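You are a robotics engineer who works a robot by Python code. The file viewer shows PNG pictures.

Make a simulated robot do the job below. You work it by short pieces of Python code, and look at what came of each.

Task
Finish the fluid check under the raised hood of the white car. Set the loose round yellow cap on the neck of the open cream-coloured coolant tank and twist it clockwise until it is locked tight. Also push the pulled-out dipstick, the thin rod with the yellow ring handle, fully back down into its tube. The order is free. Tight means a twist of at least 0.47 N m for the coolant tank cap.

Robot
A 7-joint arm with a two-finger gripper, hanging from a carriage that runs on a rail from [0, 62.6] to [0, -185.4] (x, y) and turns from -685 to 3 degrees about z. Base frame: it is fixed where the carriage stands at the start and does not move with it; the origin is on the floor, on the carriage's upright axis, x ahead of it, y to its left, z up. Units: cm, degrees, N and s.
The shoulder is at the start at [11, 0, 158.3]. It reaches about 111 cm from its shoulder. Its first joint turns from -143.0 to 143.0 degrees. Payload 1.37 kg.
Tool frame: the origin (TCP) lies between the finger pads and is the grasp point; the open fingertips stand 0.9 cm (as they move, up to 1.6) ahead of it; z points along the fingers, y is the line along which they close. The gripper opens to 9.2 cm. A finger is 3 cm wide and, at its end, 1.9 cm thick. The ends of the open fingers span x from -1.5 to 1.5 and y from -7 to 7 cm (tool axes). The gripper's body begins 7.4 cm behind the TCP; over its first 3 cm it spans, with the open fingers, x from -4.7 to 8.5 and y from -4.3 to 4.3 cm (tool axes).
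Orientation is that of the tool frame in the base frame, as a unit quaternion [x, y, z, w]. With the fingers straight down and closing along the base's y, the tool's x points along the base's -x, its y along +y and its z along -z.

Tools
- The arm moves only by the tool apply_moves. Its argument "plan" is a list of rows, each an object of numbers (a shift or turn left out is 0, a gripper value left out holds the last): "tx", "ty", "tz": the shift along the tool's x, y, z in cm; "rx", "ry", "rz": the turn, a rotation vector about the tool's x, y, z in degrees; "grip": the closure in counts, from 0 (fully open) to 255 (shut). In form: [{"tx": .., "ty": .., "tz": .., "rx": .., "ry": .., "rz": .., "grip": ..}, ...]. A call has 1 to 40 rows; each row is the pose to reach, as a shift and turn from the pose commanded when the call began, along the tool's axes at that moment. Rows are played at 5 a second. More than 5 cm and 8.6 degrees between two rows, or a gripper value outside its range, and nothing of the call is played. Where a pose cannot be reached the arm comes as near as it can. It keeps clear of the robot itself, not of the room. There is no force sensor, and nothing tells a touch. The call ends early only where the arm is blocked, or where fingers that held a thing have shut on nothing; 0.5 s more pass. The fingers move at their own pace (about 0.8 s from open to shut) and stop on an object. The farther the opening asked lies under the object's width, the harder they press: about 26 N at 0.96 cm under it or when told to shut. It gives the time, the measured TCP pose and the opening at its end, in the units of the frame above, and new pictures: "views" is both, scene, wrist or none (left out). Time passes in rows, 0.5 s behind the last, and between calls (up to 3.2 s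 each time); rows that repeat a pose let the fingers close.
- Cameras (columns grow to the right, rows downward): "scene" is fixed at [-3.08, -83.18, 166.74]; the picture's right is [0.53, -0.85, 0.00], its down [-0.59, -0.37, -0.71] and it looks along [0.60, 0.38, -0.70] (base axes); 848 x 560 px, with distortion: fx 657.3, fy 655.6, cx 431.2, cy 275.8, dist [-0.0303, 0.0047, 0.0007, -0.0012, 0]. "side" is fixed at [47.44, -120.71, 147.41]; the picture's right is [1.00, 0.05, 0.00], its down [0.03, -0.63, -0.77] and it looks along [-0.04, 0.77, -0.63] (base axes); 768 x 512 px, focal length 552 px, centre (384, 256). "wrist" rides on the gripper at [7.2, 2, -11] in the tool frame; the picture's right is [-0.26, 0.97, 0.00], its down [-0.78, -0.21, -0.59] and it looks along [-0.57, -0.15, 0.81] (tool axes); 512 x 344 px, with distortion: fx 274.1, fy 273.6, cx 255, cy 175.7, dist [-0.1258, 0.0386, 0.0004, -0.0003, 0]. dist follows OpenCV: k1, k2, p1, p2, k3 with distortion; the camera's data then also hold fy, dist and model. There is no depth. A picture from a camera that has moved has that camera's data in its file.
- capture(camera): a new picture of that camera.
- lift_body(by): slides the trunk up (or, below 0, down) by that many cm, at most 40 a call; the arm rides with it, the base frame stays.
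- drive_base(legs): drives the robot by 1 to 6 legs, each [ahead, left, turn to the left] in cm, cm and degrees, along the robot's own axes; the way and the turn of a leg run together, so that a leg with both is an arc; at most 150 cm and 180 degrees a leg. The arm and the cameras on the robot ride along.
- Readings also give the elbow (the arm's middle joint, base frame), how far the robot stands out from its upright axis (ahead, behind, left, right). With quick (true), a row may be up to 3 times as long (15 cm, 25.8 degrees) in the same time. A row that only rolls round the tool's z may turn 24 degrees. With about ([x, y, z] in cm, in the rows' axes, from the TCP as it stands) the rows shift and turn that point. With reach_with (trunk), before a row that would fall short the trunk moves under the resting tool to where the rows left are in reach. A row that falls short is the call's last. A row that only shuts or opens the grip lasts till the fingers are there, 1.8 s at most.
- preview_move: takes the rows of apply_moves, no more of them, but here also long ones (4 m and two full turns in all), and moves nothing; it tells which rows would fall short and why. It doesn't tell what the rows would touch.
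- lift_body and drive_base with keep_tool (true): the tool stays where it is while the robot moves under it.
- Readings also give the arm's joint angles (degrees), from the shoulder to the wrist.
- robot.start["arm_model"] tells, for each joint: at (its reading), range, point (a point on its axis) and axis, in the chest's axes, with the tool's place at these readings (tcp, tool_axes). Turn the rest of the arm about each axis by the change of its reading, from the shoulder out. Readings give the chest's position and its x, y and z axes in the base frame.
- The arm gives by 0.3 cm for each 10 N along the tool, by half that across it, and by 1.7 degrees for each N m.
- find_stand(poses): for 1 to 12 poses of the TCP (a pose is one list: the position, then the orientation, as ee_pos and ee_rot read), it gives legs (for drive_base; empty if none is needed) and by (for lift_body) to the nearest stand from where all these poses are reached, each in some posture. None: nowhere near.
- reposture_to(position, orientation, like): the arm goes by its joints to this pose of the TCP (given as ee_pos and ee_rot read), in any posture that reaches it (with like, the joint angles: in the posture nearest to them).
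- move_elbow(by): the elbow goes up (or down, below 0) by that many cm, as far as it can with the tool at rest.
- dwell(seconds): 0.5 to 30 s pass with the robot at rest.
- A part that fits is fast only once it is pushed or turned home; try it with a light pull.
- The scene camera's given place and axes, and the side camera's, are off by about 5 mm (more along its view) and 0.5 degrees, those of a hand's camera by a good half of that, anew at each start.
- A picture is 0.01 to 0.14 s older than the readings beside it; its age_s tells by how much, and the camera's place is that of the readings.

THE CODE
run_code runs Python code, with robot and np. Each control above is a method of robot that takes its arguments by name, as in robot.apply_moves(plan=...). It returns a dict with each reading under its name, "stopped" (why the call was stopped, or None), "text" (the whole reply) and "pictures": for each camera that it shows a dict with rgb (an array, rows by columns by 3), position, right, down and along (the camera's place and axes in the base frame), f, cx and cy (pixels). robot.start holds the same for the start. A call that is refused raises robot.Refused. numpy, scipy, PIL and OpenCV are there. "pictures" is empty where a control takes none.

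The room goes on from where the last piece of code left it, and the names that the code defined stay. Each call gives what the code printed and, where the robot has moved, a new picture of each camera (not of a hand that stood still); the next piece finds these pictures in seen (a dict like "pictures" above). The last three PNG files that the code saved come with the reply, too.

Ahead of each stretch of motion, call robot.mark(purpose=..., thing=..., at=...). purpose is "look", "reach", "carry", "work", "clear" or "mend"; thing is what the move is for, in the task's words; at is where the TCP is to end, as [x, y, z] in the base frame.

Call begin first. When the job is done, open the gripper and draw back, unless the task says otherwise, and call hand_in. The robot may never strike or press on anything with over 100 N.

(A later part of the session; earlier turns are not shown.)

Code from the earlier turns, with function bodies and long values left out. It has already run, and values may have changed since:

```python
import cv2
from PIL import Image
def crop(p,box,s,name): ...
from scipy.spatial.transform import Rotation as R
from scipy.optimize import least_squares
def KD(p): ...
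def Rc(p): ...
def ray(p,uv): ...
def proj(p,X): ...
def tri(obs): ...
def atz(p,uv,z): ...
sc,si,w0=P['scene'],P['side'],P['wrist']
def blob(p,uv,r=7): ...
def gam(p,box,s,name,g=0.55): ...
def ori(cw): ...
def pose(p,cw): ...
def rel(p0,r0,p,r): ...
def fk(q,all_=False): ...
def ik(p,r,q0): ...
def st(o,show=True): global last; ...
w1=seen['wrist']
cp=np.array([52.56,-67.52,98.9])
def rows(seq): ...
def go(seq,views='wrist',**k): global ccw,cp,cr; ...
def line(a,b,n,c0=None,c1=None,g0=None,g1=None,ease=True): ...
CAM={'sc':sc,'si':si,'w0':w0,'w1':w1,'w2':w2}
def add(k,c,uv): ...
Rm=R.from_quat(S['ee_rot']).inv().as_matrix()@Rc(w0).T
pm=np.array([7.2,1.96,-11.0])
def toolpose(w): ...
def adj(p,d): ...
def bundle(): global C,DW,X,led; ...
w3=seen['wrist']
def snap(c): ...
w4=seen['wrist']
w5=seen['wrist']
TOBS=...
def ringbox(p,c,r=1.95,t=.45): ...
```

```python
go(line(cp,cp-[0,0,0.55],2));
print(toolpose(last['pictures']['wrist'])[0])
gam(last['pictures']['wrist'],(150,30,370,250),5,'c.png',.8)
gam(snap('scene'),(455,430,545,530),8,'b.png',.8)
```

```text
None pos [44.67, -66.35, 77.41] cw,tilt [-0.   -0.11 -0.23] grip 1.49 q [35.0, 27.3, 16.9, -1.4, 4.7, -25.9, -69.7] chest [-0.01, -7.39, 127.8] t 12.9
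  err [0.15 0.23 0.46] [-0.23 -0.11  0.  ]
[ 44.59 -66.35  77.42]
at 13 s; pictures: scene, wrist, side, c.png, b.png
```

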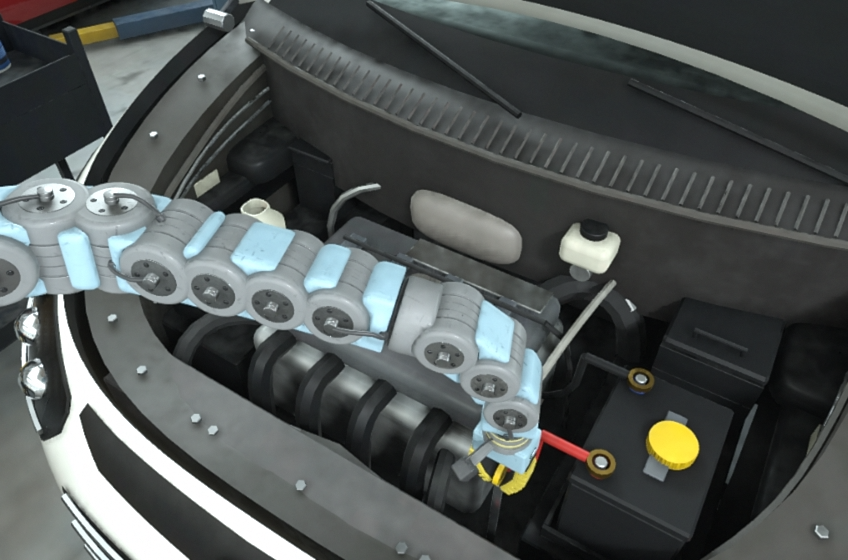

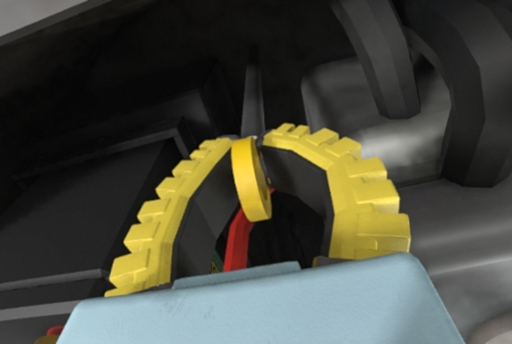

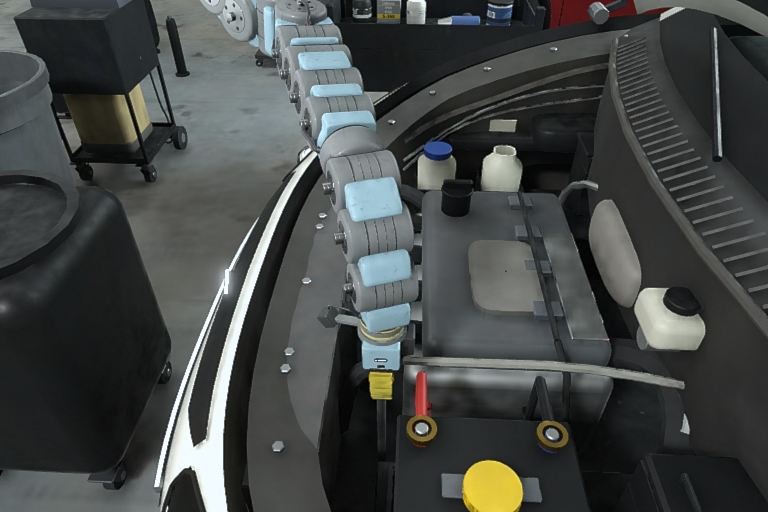

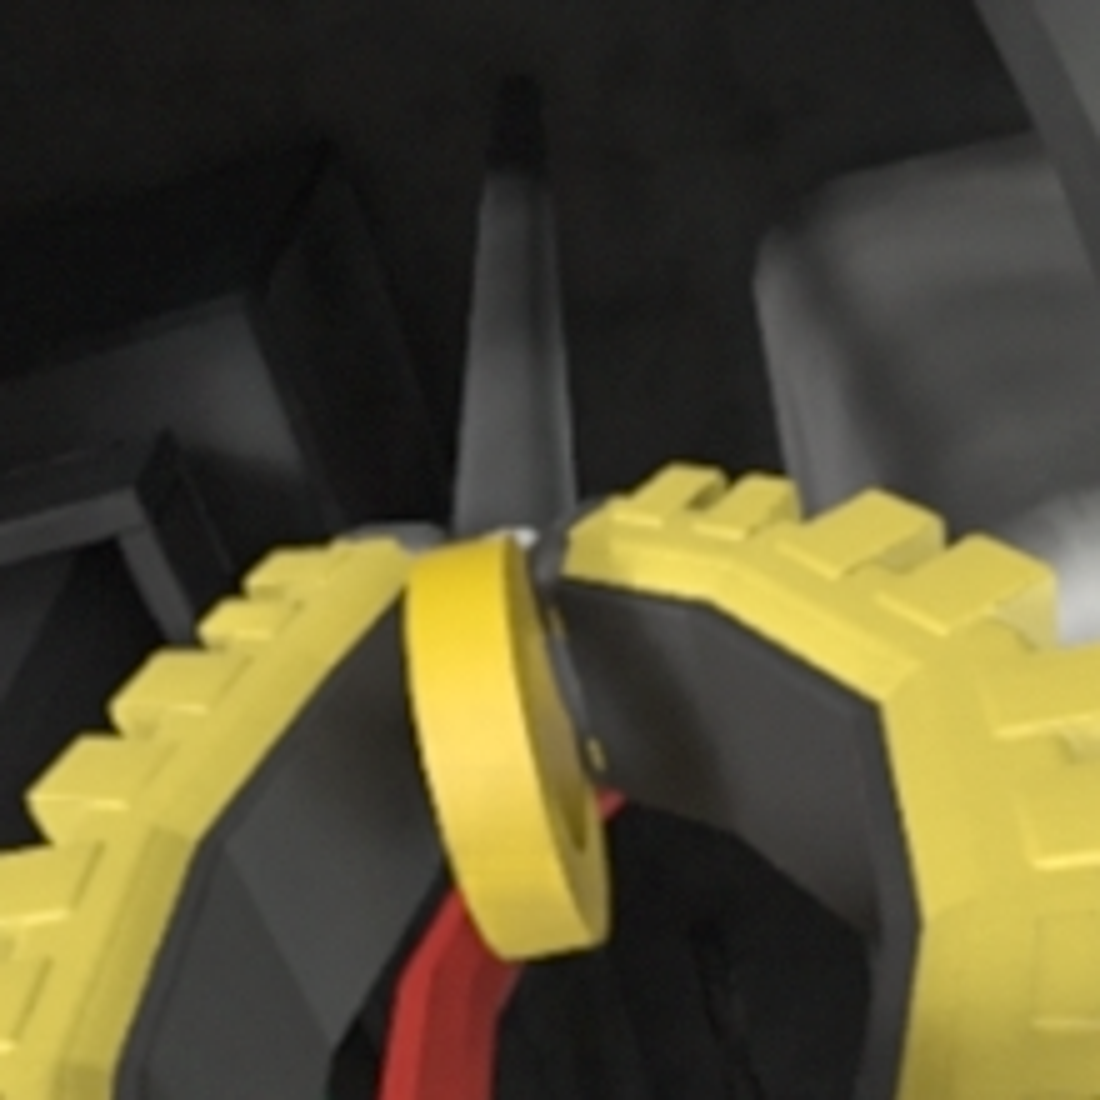

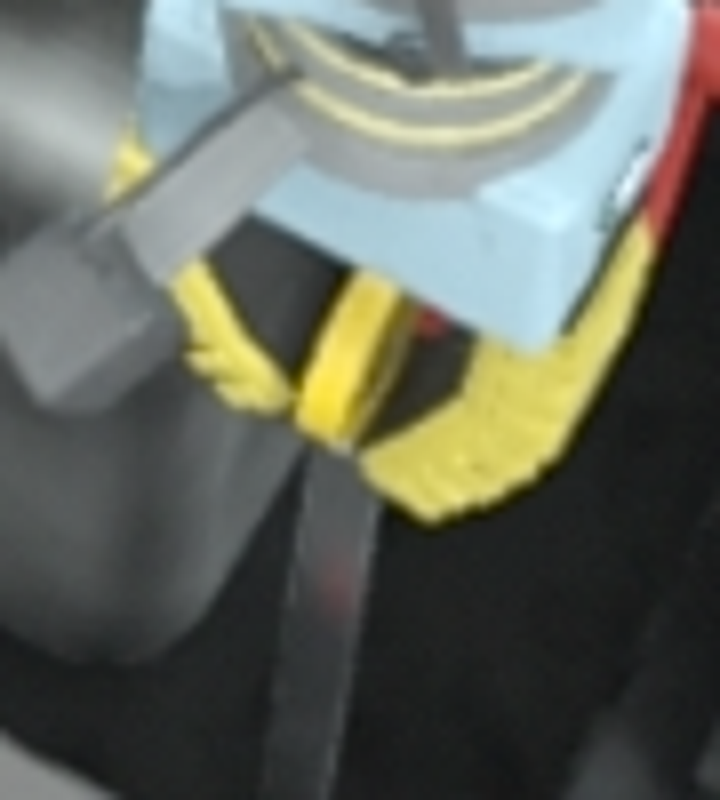

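```python
robot.mark(purpose='clear',thing='dipstick',at=[45,-66.3,87])
x,y=cp[:2]
seq=[([x,y,77.5],0,140),([x,y,77.8],0,140),([x,y,78.5],0,140),([x,y,80.5],0,140),([x,y,83.5],0,140),([45.0,-66.3,87],0,130),([46.8,-65.2,90],0,100),([49.8,-63.4,91.8],0,60),([53.2,-61.3,92.3],0,20),([56.2,-59.5,92.2],0,0),([58.1,-58.3,92],0,0),([59,-57.8,92],0,0)]
print(robot.preview_move(plan=rows(seq))['text'])
go(seq);
gam(snap('side'),(340,330,420,430),8,'a.png',.8);gam(snap('scene'),(455,430,545,530),8,'b.png',.8)
```

```text
every row is in reach
None pos [58.93, -57.78, 91.87] cw,tilt [ 0.   -0.11 -0.  ] grip 9.19 q [15.4, 32.0, 21.1, -0.8, -3.9, -30.4, -57.6] chest [-0.05, -7.42, 128.0] t 16.3
  err [-0.07  0.02 -0.13] [ 0.   -0.11  0.  ]
at 16 s; pictures: scene, wrist, side, a.png, b.png
```

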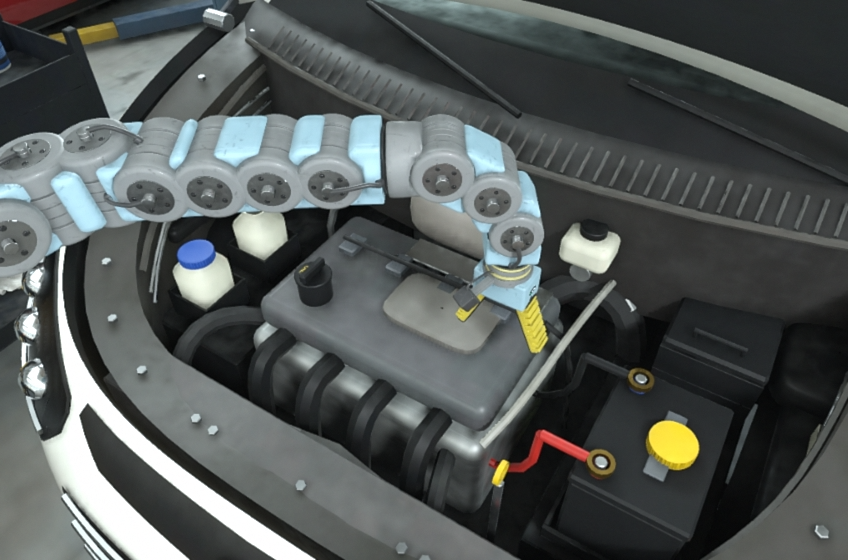

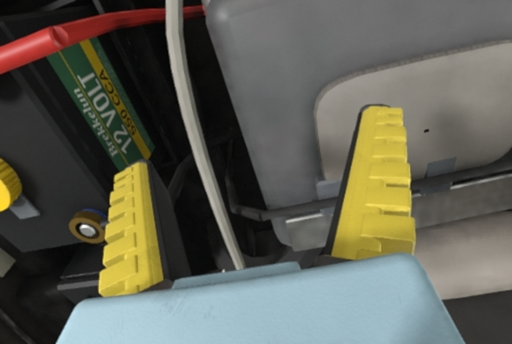

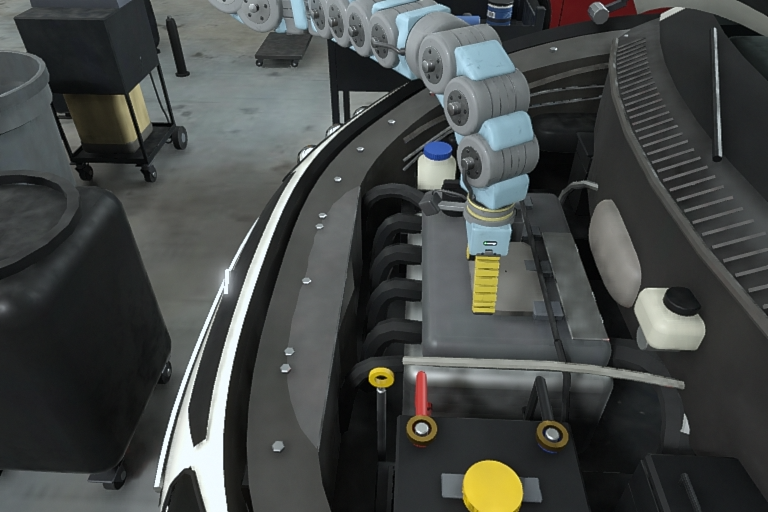

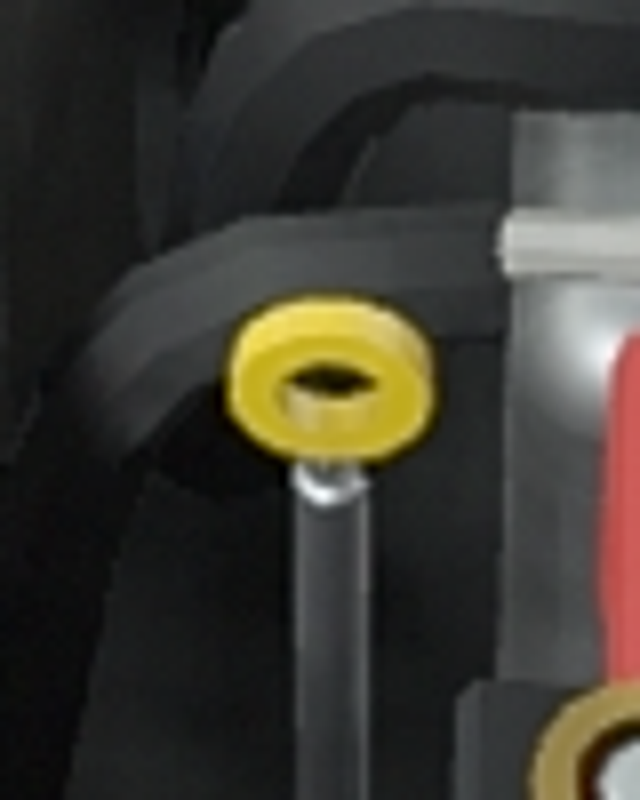

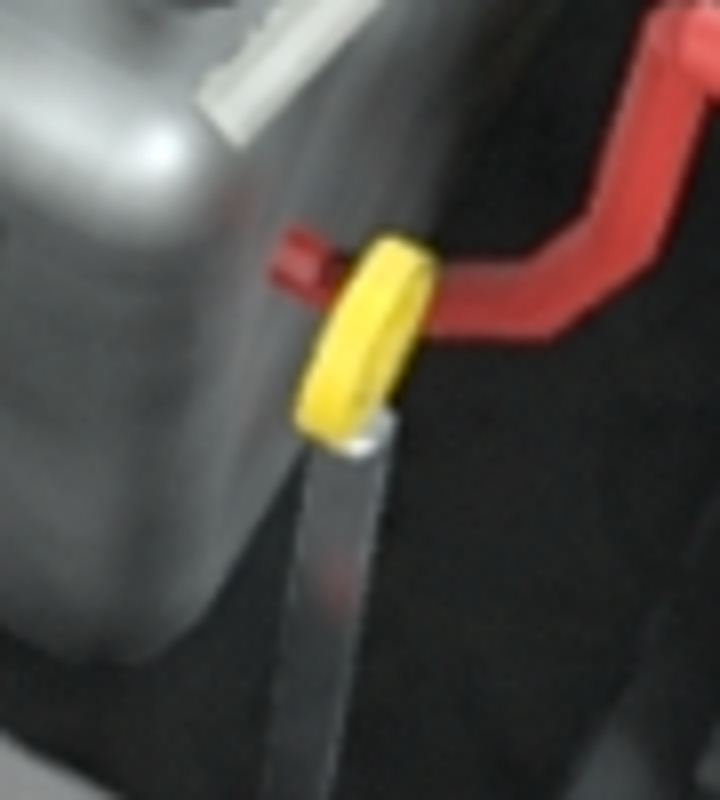

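```python
w6=seen['wrist'];sc6=seen['scene'];si6=seen['side']
print(tri([(C['sc'],(455+365/8,430+342/8)),(C['si'],(340+330/8,330+380/8))]))
robot.mark(purpose='reach',thing='yellow cap',at=[59.0,-86.65,83])
st(robot.drive_base(legs=[[0,-28.9,0]]))
w7=snap('wrist');print(toolpose(w6)[0],toolpose(w7)[0])
gam(w7,(0,0,512,344),3,'a.png',.7);gam(w6,(0,0,512,344),3,'b.png',.7)
```

```text
(array([ 44.47, -66.56,  78.4 ]), [array([-0.01, -0.06]), array([-0.04,  0.04])])
None pos [59.22, -86.24, 91.87] cw,tilt [-0.46  0.   -0.  ] grip 9.19 q [15.4, 32.0, 21.1, -0.8, -3.9, -30.4, -57.6] chest [-0.03, -36.3, 127.87] t 18.6
[ 58.78 -57.81  91.97] [ 59.31 -86.23  92.01]
at 19 s; pictures: scene, wrist, side, a.png, b.png
```

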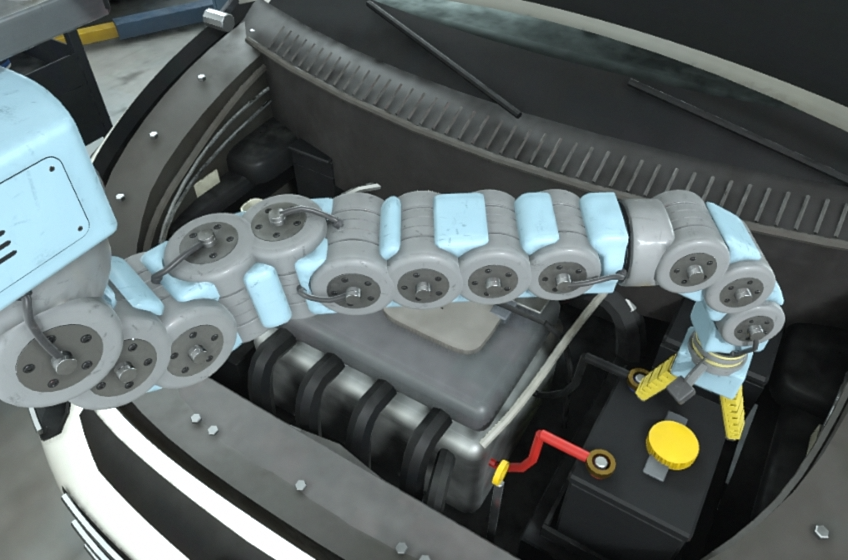

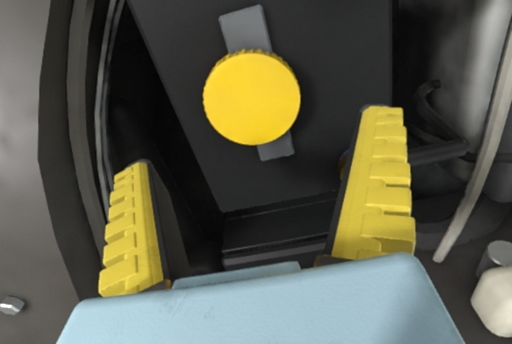

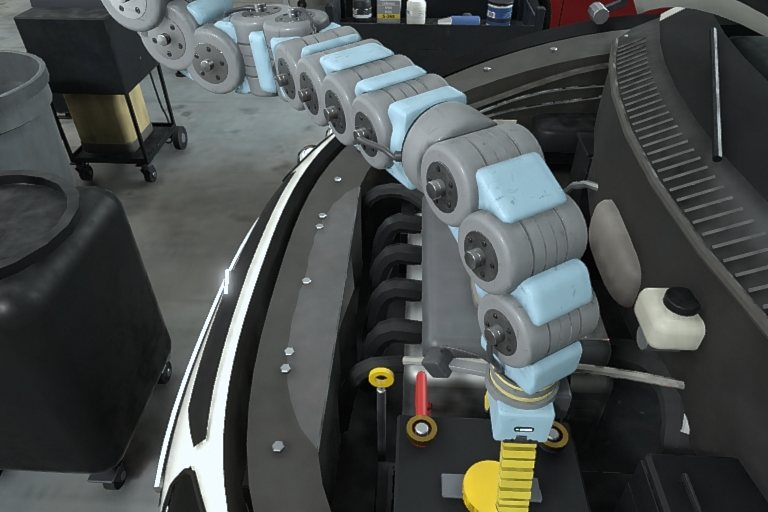

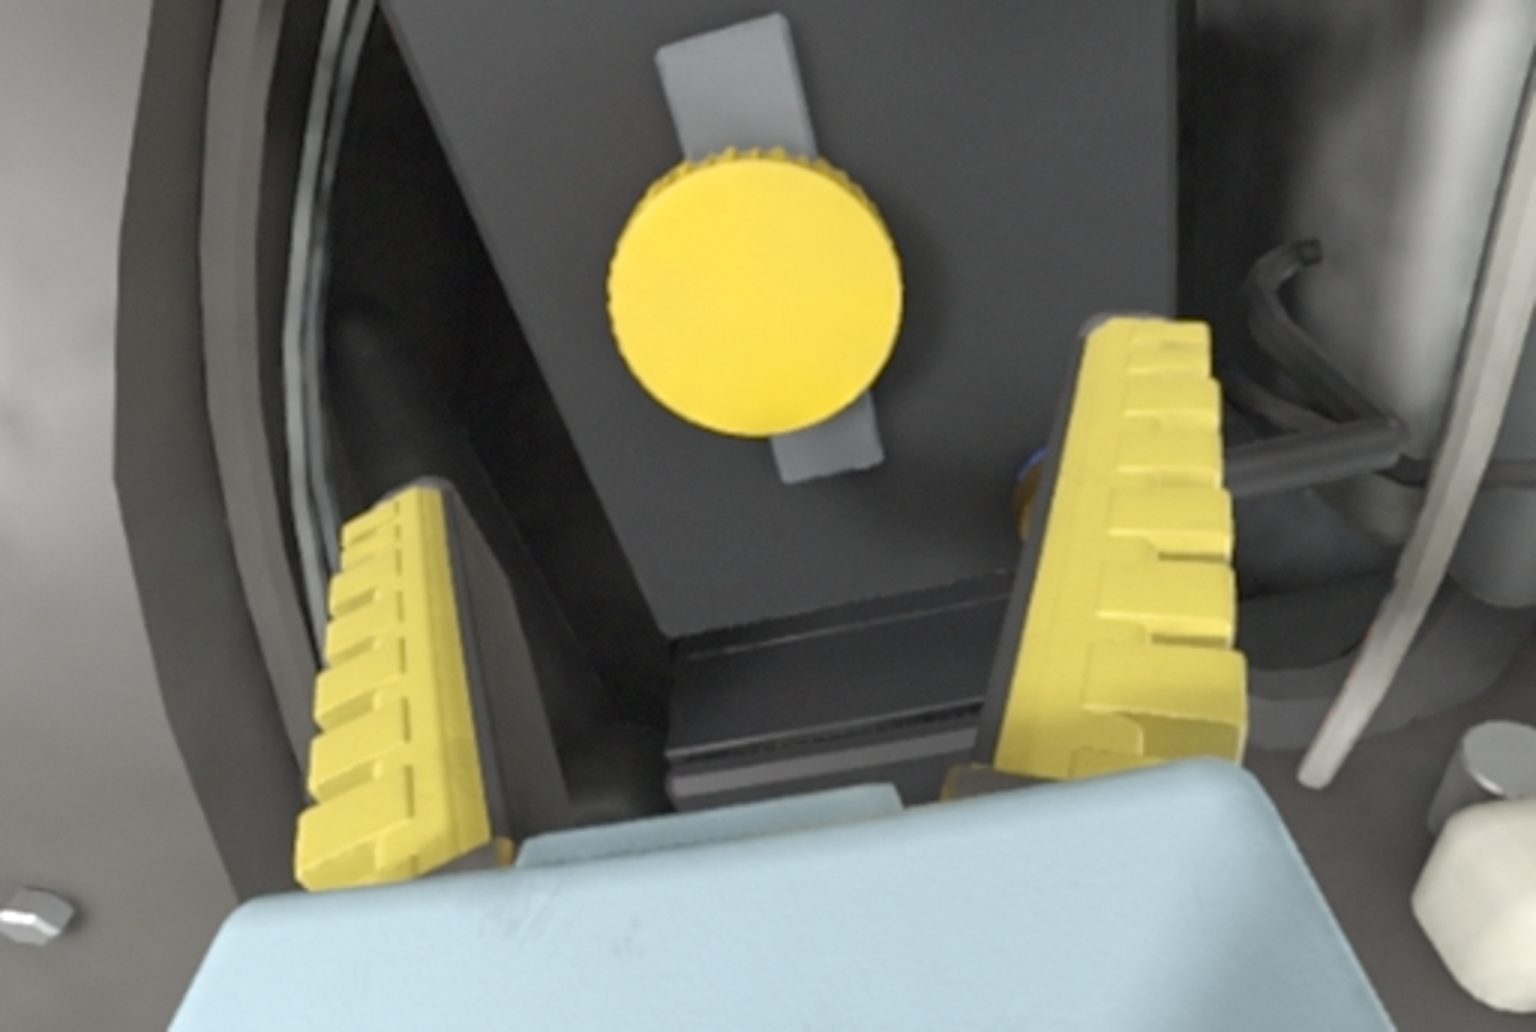

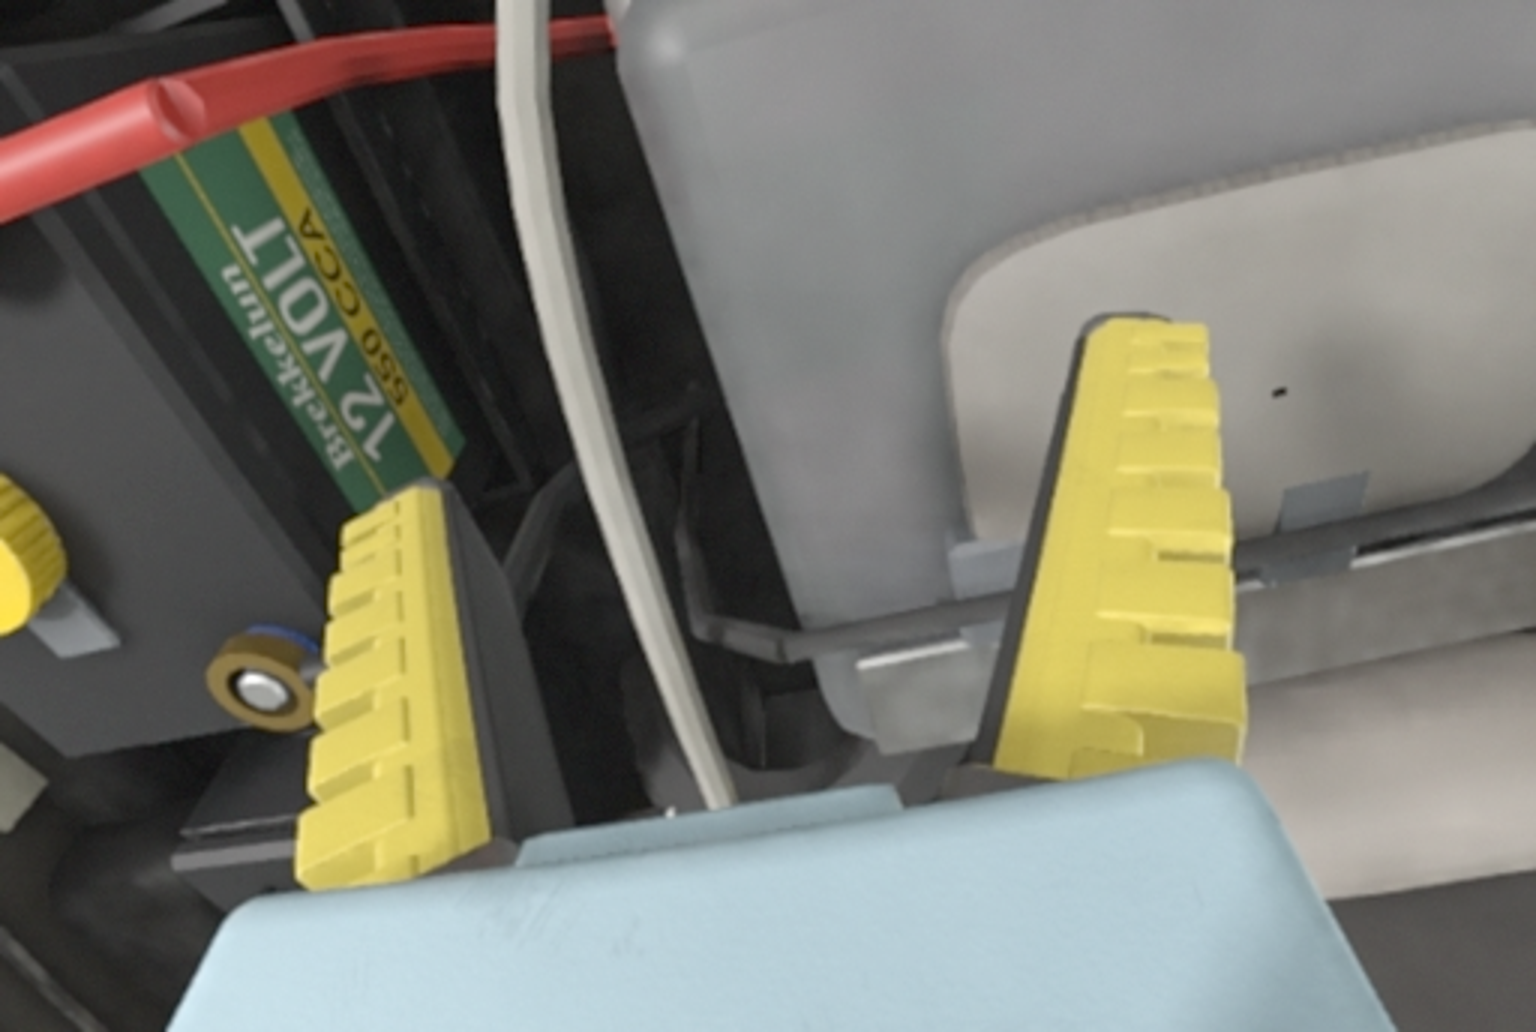

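```python
CAM.update(w6=w6,w7=w7)
add('dot','w6',(1279/3,392/3));add('tneg','w6',(262/3,691/3))
add('strapA','w7',(783/3,14/3));add('strapB','w7',(655/3,54/3))
add('strapC','w7',(884/3,461/3));add('strapD','w7',(783/3,484/3))
add('strapC','si',(340+793/4,280+792/4));add('strapD','si',(340+807/4,280+888/4))
add('strapC','sc',(450+877/4,370+162/4));add('strapD','sc',(450+951/4,370+195/4));add('strapD','w6',(60/3,657/3));add('strapD','w0',(90+275/5,698/5))
add('Bat1','w7',(668/3,637/3));add('Bat1','w6',(70/3,755/3));add('Bat1','sc',(1466/2,823/2))
add('Bat2','w1',(76/3,277/3));add('Bat2','w2',(160/3,497/3));add('Bat2','sc',(450+962/4,370+665/4))
TOBS+=[('si','w7',(523.5,429)),('si','w6',(489.3,243.3))]
bundle()
from scipy.spatial import ConvexHull
def ymask(p):
    a=p['rgb'].astype(float);return (np.minimum(a[...,0],a[...,1]*1.1)-a[...,2])
def contour(m,seed,thr):
    up=4;mm=cv2.resize(m.astype(np.float32),None,fx=up,fy=up,interpolation=cv2.INTER_CUBIC)>thr
    n,lab=cv2.connectedComponents(mm.astype(np.uint8));k=lab[int(seed[1]*up),int(seed[0]*up)]
    c=max(cv2.findContours((lab==k).astype(np.uint8),cv2.RETR_EXTERNAL,cv2.CHAIN_APPROX_NONE)[0],key=len)[:,0]
    return (c[::4]+.5)/up
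A_=np.linspace(0,2*np.pi,90,endpoint=False)
def circ(c,r,Rr=np.eye(3)): return np.c_[r*np.cos(A_),r*np.sin(A_),0*A_]@Rr.T+c
def sdist(u,q):
    e=ConvexHull(u).equations;return (q@e[:,:2].T+e[:,2]).max(1)
cs={'sc':contour(ymask(sc),(672,442),55),'si':contour(ymask(si),(492,488),65),'w0':contour(ymask(w0),(131,114),50),'w7':contour(ymask(w7),(252,98),60),'w6':contour(ymask(w6),(5,190),55),'w1':contour(ymask(w1),(100,165),55)}
cs['si']=cs['si'][cs['si'][:,1]<509];cs['w6']=cs['w6'][cs['w6'][:,0]>2];c=cs['w1'];cs['w1']=c[(c[:,1]<156)|((c[:,0]<104)&(c[:,1]<190))]
def f(x): return np.concatenate([sdist(proj(C[k],np.r_[circ(x[:3],x[3]),circ(x[:3]-[0,0,x[4]],x[3])]),c) for k,c in cs.items()])
s=least_squares(f,[59,-86.6,83.7,3.6,2],loss='soft_l1');print(s.x,np.sqrt((s.fun**2).mean()));CAP=s.x
```

```text
rms 0.6204113592364143 
 [[ 0.06 -0.15  0.62  0.2   0.5  -0.01]
 [ 0.34  0.14 -0.09 -0.02 -0.07 -0.04]
 [-0.11 -0.   -0.1  -0.03  0.12 -0.24]] 
led [ 0.01 -4.1  -9.97] tips [[1.41 5.38 0.32]
 [1.5  2.06 0.45]]
cap [ 59.06 -86.55  83.79] {'sc': [0.1, 0.4], 'si': [0.0, -0.2], 'w0': [0.1, 0.3]}
tpos [ 50.52 -78.74  83.91] {'sc': [0.2, 0.0], 'si': [-0.0, -0.1], 'w0': [0.3, -0.1], 'w1': [0.1, 0.0], 'w3': [-0.2, -0.0]}
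tneg [ 67.46 -78.76  83.93] {'sc': [0.0, 0.1], 'si': [-0.4, 0.5], 'w0': [0.1, -0.1], 'w1': [0.4, 0.0], 'w2': [0.1, 0.7], 'w6': [-0.0, -0.0]}
ring [ 44.46 -66.54  93.56] {'sc': [0.4, -0.3], 'si': [-0.3, 0.2], 'w2': [-0.2, -0.2], 'w3': [0.3, 0.0]}
tube [ 44.48 -66.54  75.65] {'sc': [-0.3, -0.5], 'si': [-0.1, 0.3], 'w2': [-0.2, -0.2], 'w3': [0.0, 0.1]}
neck [71.9   6.52 79.12] {'sc': [0.0, -0.1], 'si': [-0.1, 0.1]}
blue [54.85  6.34 79.5 ] {'sc': [-0.0, -0.1], 'si': [-0.1, 0.1]}
dot [ 65.97 -43.5   81.33] {'sc': [0.3, 0.0], 'si': [-0.1, 0.3], 'w0': [0.3, -0.2], 'w1': [0.1, 0.1], 'w2': [0.2, 0.0], 'w6': [-0.1, 0.1]}
pipe_end [ 47.81 -61.66  77.19] {'sc': [-0.5, 1.4], 'si': [0.3, -0.9], 'w0': [-0.2, 0.3], 'w1': [0.0, 0.1], 'w2': [0.1, 0.2], 'w3': [-0.3, -0.1]}
strapA [ 53.06 -84.31  82.63] {'sc': [-0.0, -0.3], 'si': [0.2, 0.2], 'w0': [-0.3, -0.2], 'w1': [-0.2, -0.4], 'w2': [0.5, 0.3], 'w7': [-0.0, -0.0]}
strapB [ 53.12 -87.27  82.54] {'sc': [0.2, 0.3], 'si': [0.3, -0.2], 'w0': [0.2, -0.0], 'w1': [-0.2, -0.2], 'w2': [0.0, 0.1], 'w7': [0.0, 0.0]}
strapC [ 65.   -84.26  82.62] {'w7': [-0.2, 0.1], 'si': [-0.1, 0.1], 'sc': [-0.5, -0.2]}
strapD [ 64.97 -87.27  82.69] {'w7': [0.0, -0.1], 'si': [0.3, -0.5], 'sc': [0.6, 0.2], 'w6': [0.3, 0.1], 'w0': [-0.8, -0.6]}
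Bat1 [ 70.58 -92.83  82.05] {'w7': [-0.1, -0.4], 'w6': [-0.0, 0.0], 'sc': [0.2, -0.5]}
Bat2 [ 47.5  -92.81  81.98] {'w1': [0.0, 1.2], 'w2': [-0.2, -0.4], 'sc': [-0.5, 0.2]}
[ 59.06 -86.54  84.04   3.55   1.51] 0.7369880117799421
at 19 s; pictures: none, as the robot has not moved
```

```python
def over(p,box,s,curves,g=.7):
    a=(255*(p['rgb']/255.)**g).astype(np.uint8)
    im=np.array(Image.fromarray(a).crop(box).resize(((box[2]-box[0])*s,(box[3]-box[1])*s),Image.BICUBIC))
    for cv_,col in zip(curves,[(255,0,0),(0,90,255),(0,220,0),(255,0,255)]):
        for u in (np.atleast_2d(proj(p,cv_))-box[:2])*s: cv2.circle(im,(int(u[0]),int(u[1])),1,col,-1)
    return im
cv=[circ([59.06,-86.54,83.9],3.55),circ([59.06,-86.54,82.05],3.55)]
ims=[over(C['sc'],(637,410,707,480),8,cv),over(C['si'],(457,442,527,512),8,cv),over(C['w1'],(82,125,152,195),8,cv),over(C['w6'],(0,150,70,220),8,cv)]
Image.fromarray(np.vstack([np.hstack(ims[:2]),np.hstack(ims[2:])])).save('a.png')
Image.fromarray(over(C['w7'],(190,35,315,160),8,cv)).save('b.png')
```

```text
at 19 s; pictures: a.png, b.png
```

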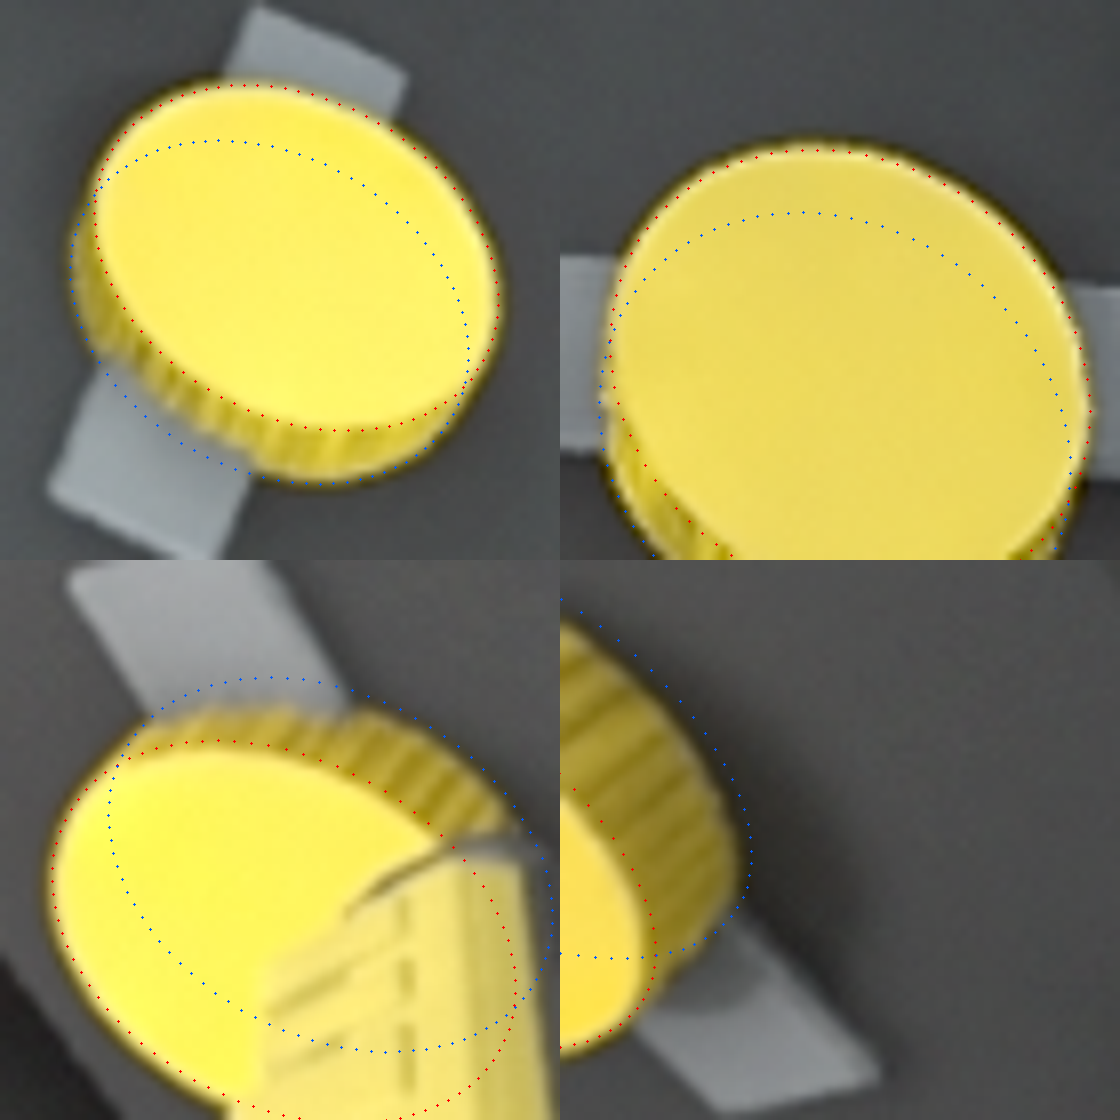

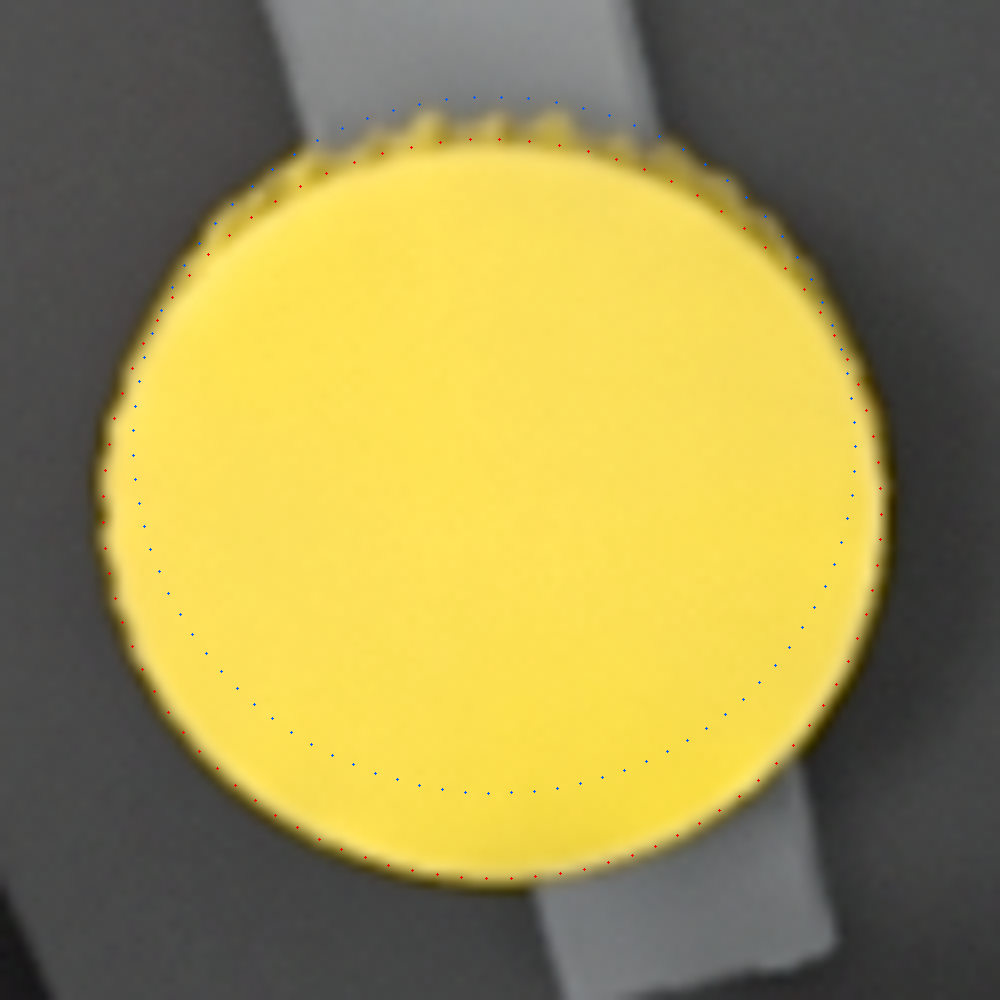

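```python
cp=np.array([59.28,-86.24,91.96]);ccw=-0.5;cr=ori(ccw)
print(toolpose(adj(C['w7'],-DW))[0])
go(line(cp,[59.03,-86.55,83.4],7,c1=0));
w8=last['pictures']['wrist']
def W(w): return adj(w,DW)
# the wrist camera in the tool frame
WT=dict(w0);WT['position']=pm;WT['right'],WT['down'],WT['along']=Rm.T
def Wt(w):
    q=adj(WT,DW);q['rgb']=w['rgb'];return q
c=contour(ymask(w8),(250,170),60)
s=least_squares(lambda x:sdist(proj(Wt(w8),np.r_[circ(x[:3],3.55),circ(x[:3]+[0,0,1.5],3.55)]),c),[0,0,-.5],loss='soft_l1');print('cap in tool',s.x,np.sqrt((s.fun**2).mean()),toolpose(w8)[0])
Image.fromarray(over(Wt(w8),(90,50,430,300),4,[circ(s.x,3.55),circ(s.x+[0,0,1.85],3.55)])).save('a.png')
gam(snap('scene'),(610,370,750,500),7,'b.png',.7)
```

```text
[ 59.25 -86.27  91.97]
None pos [59.09, -86.57, 83.32] cw,tilt [ 0.11 -0.11  0.  ] grip 9.19 q [22.5, 29.2, 16.4, -1.0, 1.4, -28.0, -55.1] chest [0.06, -36.43, 127.9] t 20.4
  err [ 0.06 -0.02 -0.08] [ 0.   -0.11  0.11]
cap in tool [-0.1   0.07 -0.42] 1.2973870780343664 [ 59.13 -86.56  83.45]
at 20 s; pictures: scene, wrist, side, a.png, b.png
```

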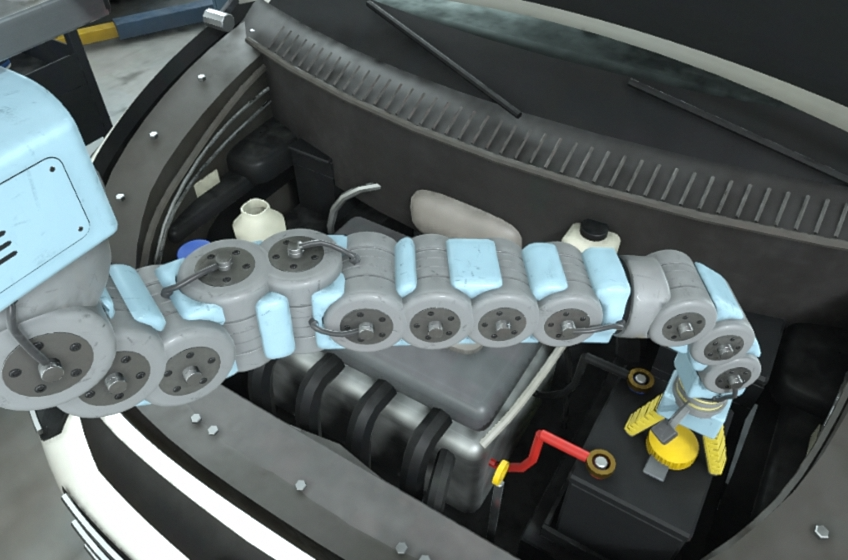

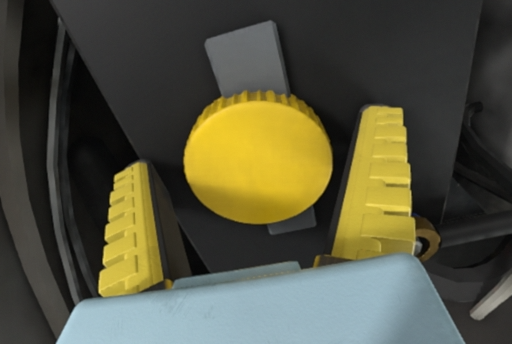

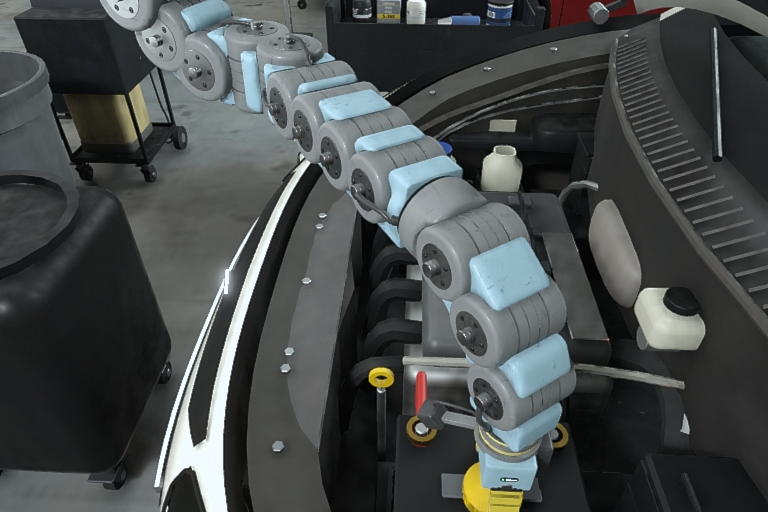

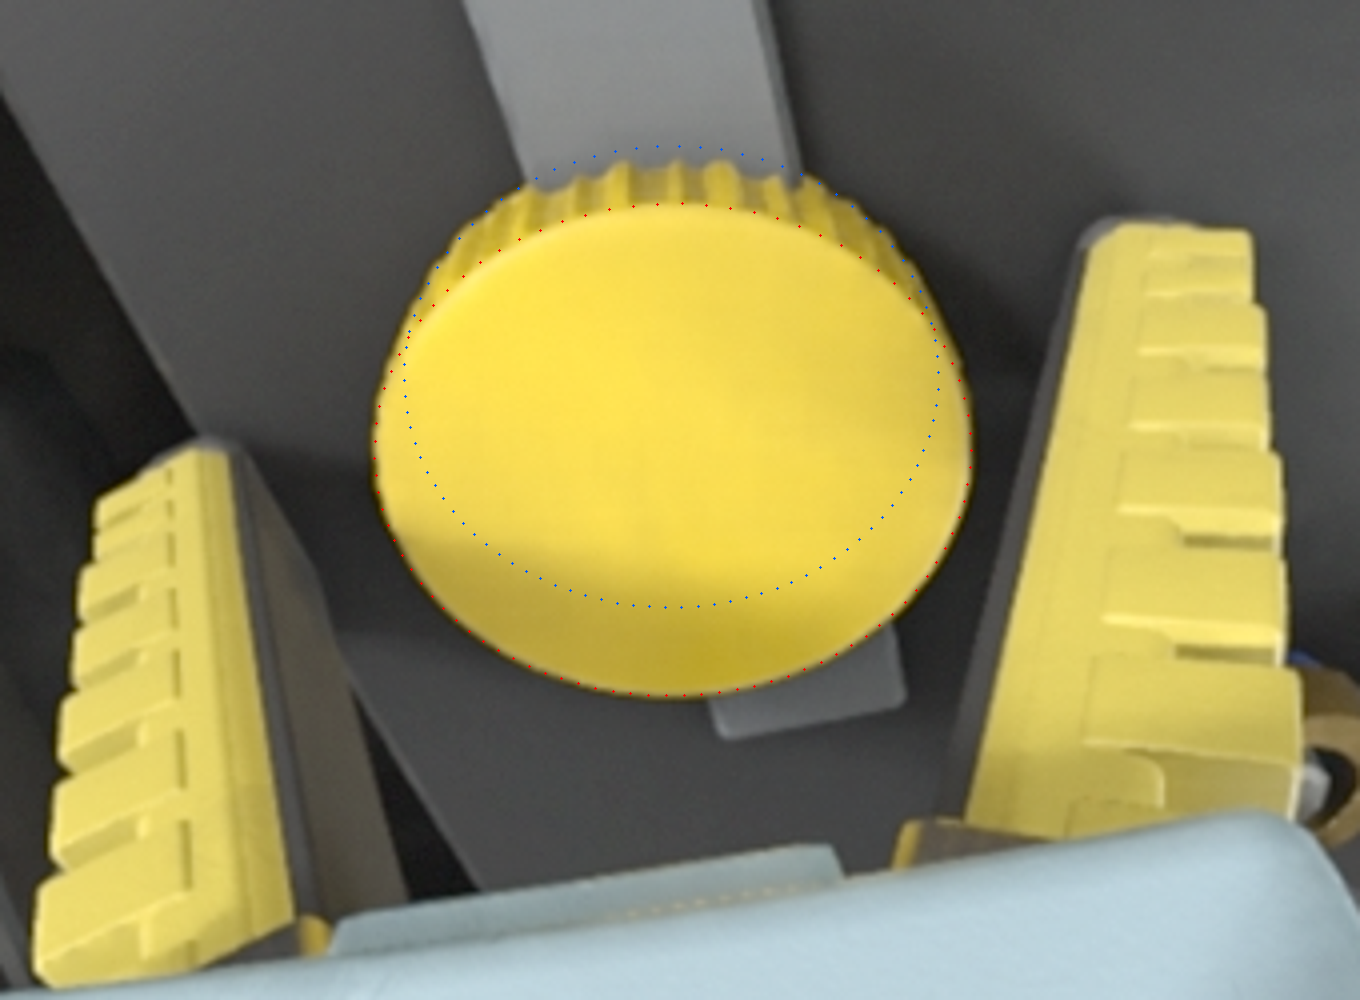

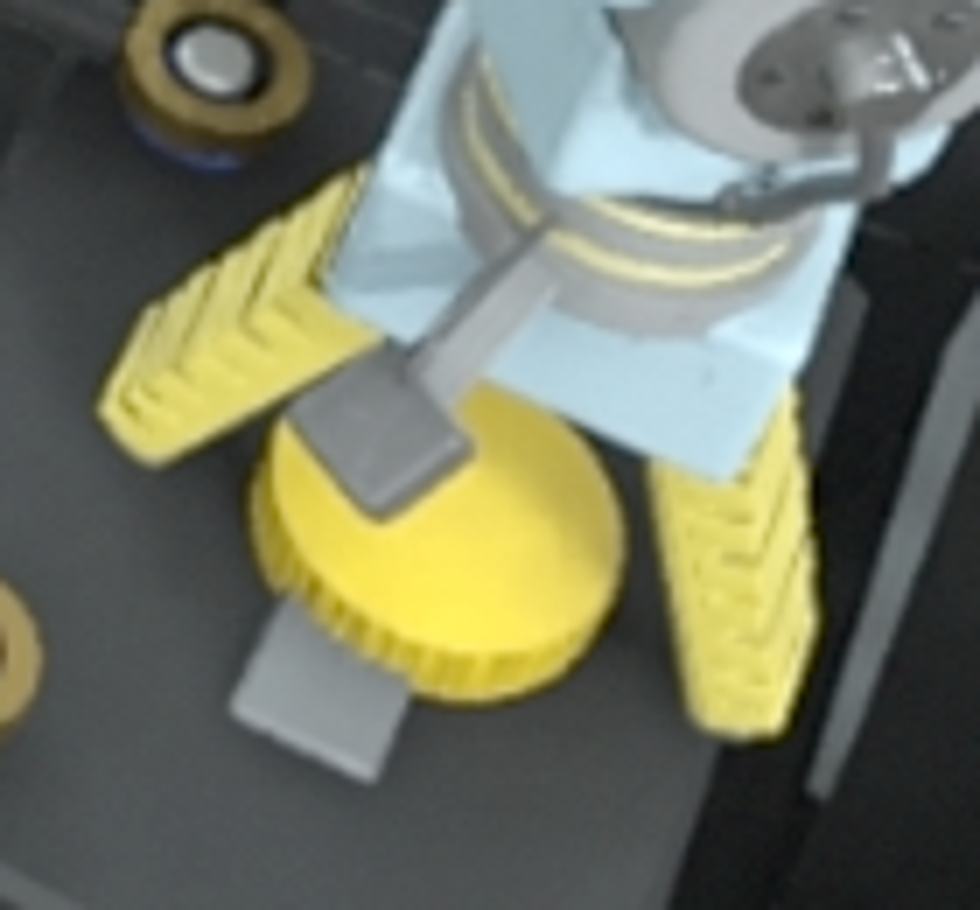

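```python
g=cp+[0.05,0.03,-0.12]
go([(g,0,50),(g,0,255)]);
def capfit(w,x0=[0,0,-.5],h=1.85,name='a.png',tilt=False):
    cam=Wt(w);m=ymask(w).astype(np.float32)
    from scipy.ndimage import map_coordinates
    x=np.r_[x0,0,0]
    def mod(x):
        Rr=R.from_rotvec([x[3],x[4],0],degrees=True).as_matrix();return circ(x[:3],3.55,Rr),circ(x[:3]+Rr[:,2]*h,3.55,Rr)
    ctr=proj(cam,x[:3]);E=[]
    for a in np.radians(np.r_[np.arange(5,150,3),np.arange(195,320,3)]):
        d=np.array([np.cos(a),np.sin(a)]);t=np.arange(35,105,.25);q=ctr+t[:,None]*d
        v=map_coordinates(m,[q[:,1]-.5,q[:,0]-.5],order=1);i=np.argmax(v<65)
        if i>0:E.append(q[i])
    E=np.array(E)
    s=least_squares(lambda x:np.r_[sdist(proj(cam,np.vstack(mod(x))),E),x[3:]*(.1 if tilt else 100)],x,loss='soft_l1')
    print('cap in tool',s.x,'rms',np.sqrt((s.fun**2).mean()))
    if name: Image.fromarray(over(cam,(90,30,430,300),4,mod(s.x))).save(name)
    return s.x
capfit(w8,h=1.6,name=None)
w9=last['pictures']['wrist'];capfit(w9,h=1.6)
gam(snap('scene'),(610,370,750,500),7,'b.png',.7)
```

```text
None pos [59.34, -86.78, 83.81] cw,tilt [ 0.12 -0.46  0.12] grip 6.76 q [21.7, 29.4, 17.0, -1.2, 1.2, -27.8, -55.3] chest [0.1, -36.32, 127.82] t 22.0
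  err [ 0.26 -0.26  0.53] [ 0.11 -0.46  0.11]
cap in tool [-0.12  0.05 -0.41 -0.    0.  ] rms 1.3887086696977937
cap in tool [ 0.03 -0.16  0.05 -0.    0.  ] rms 1.2779653397500672
at 22 s; pictures: scene, wrist, side, a.png, b.png
```

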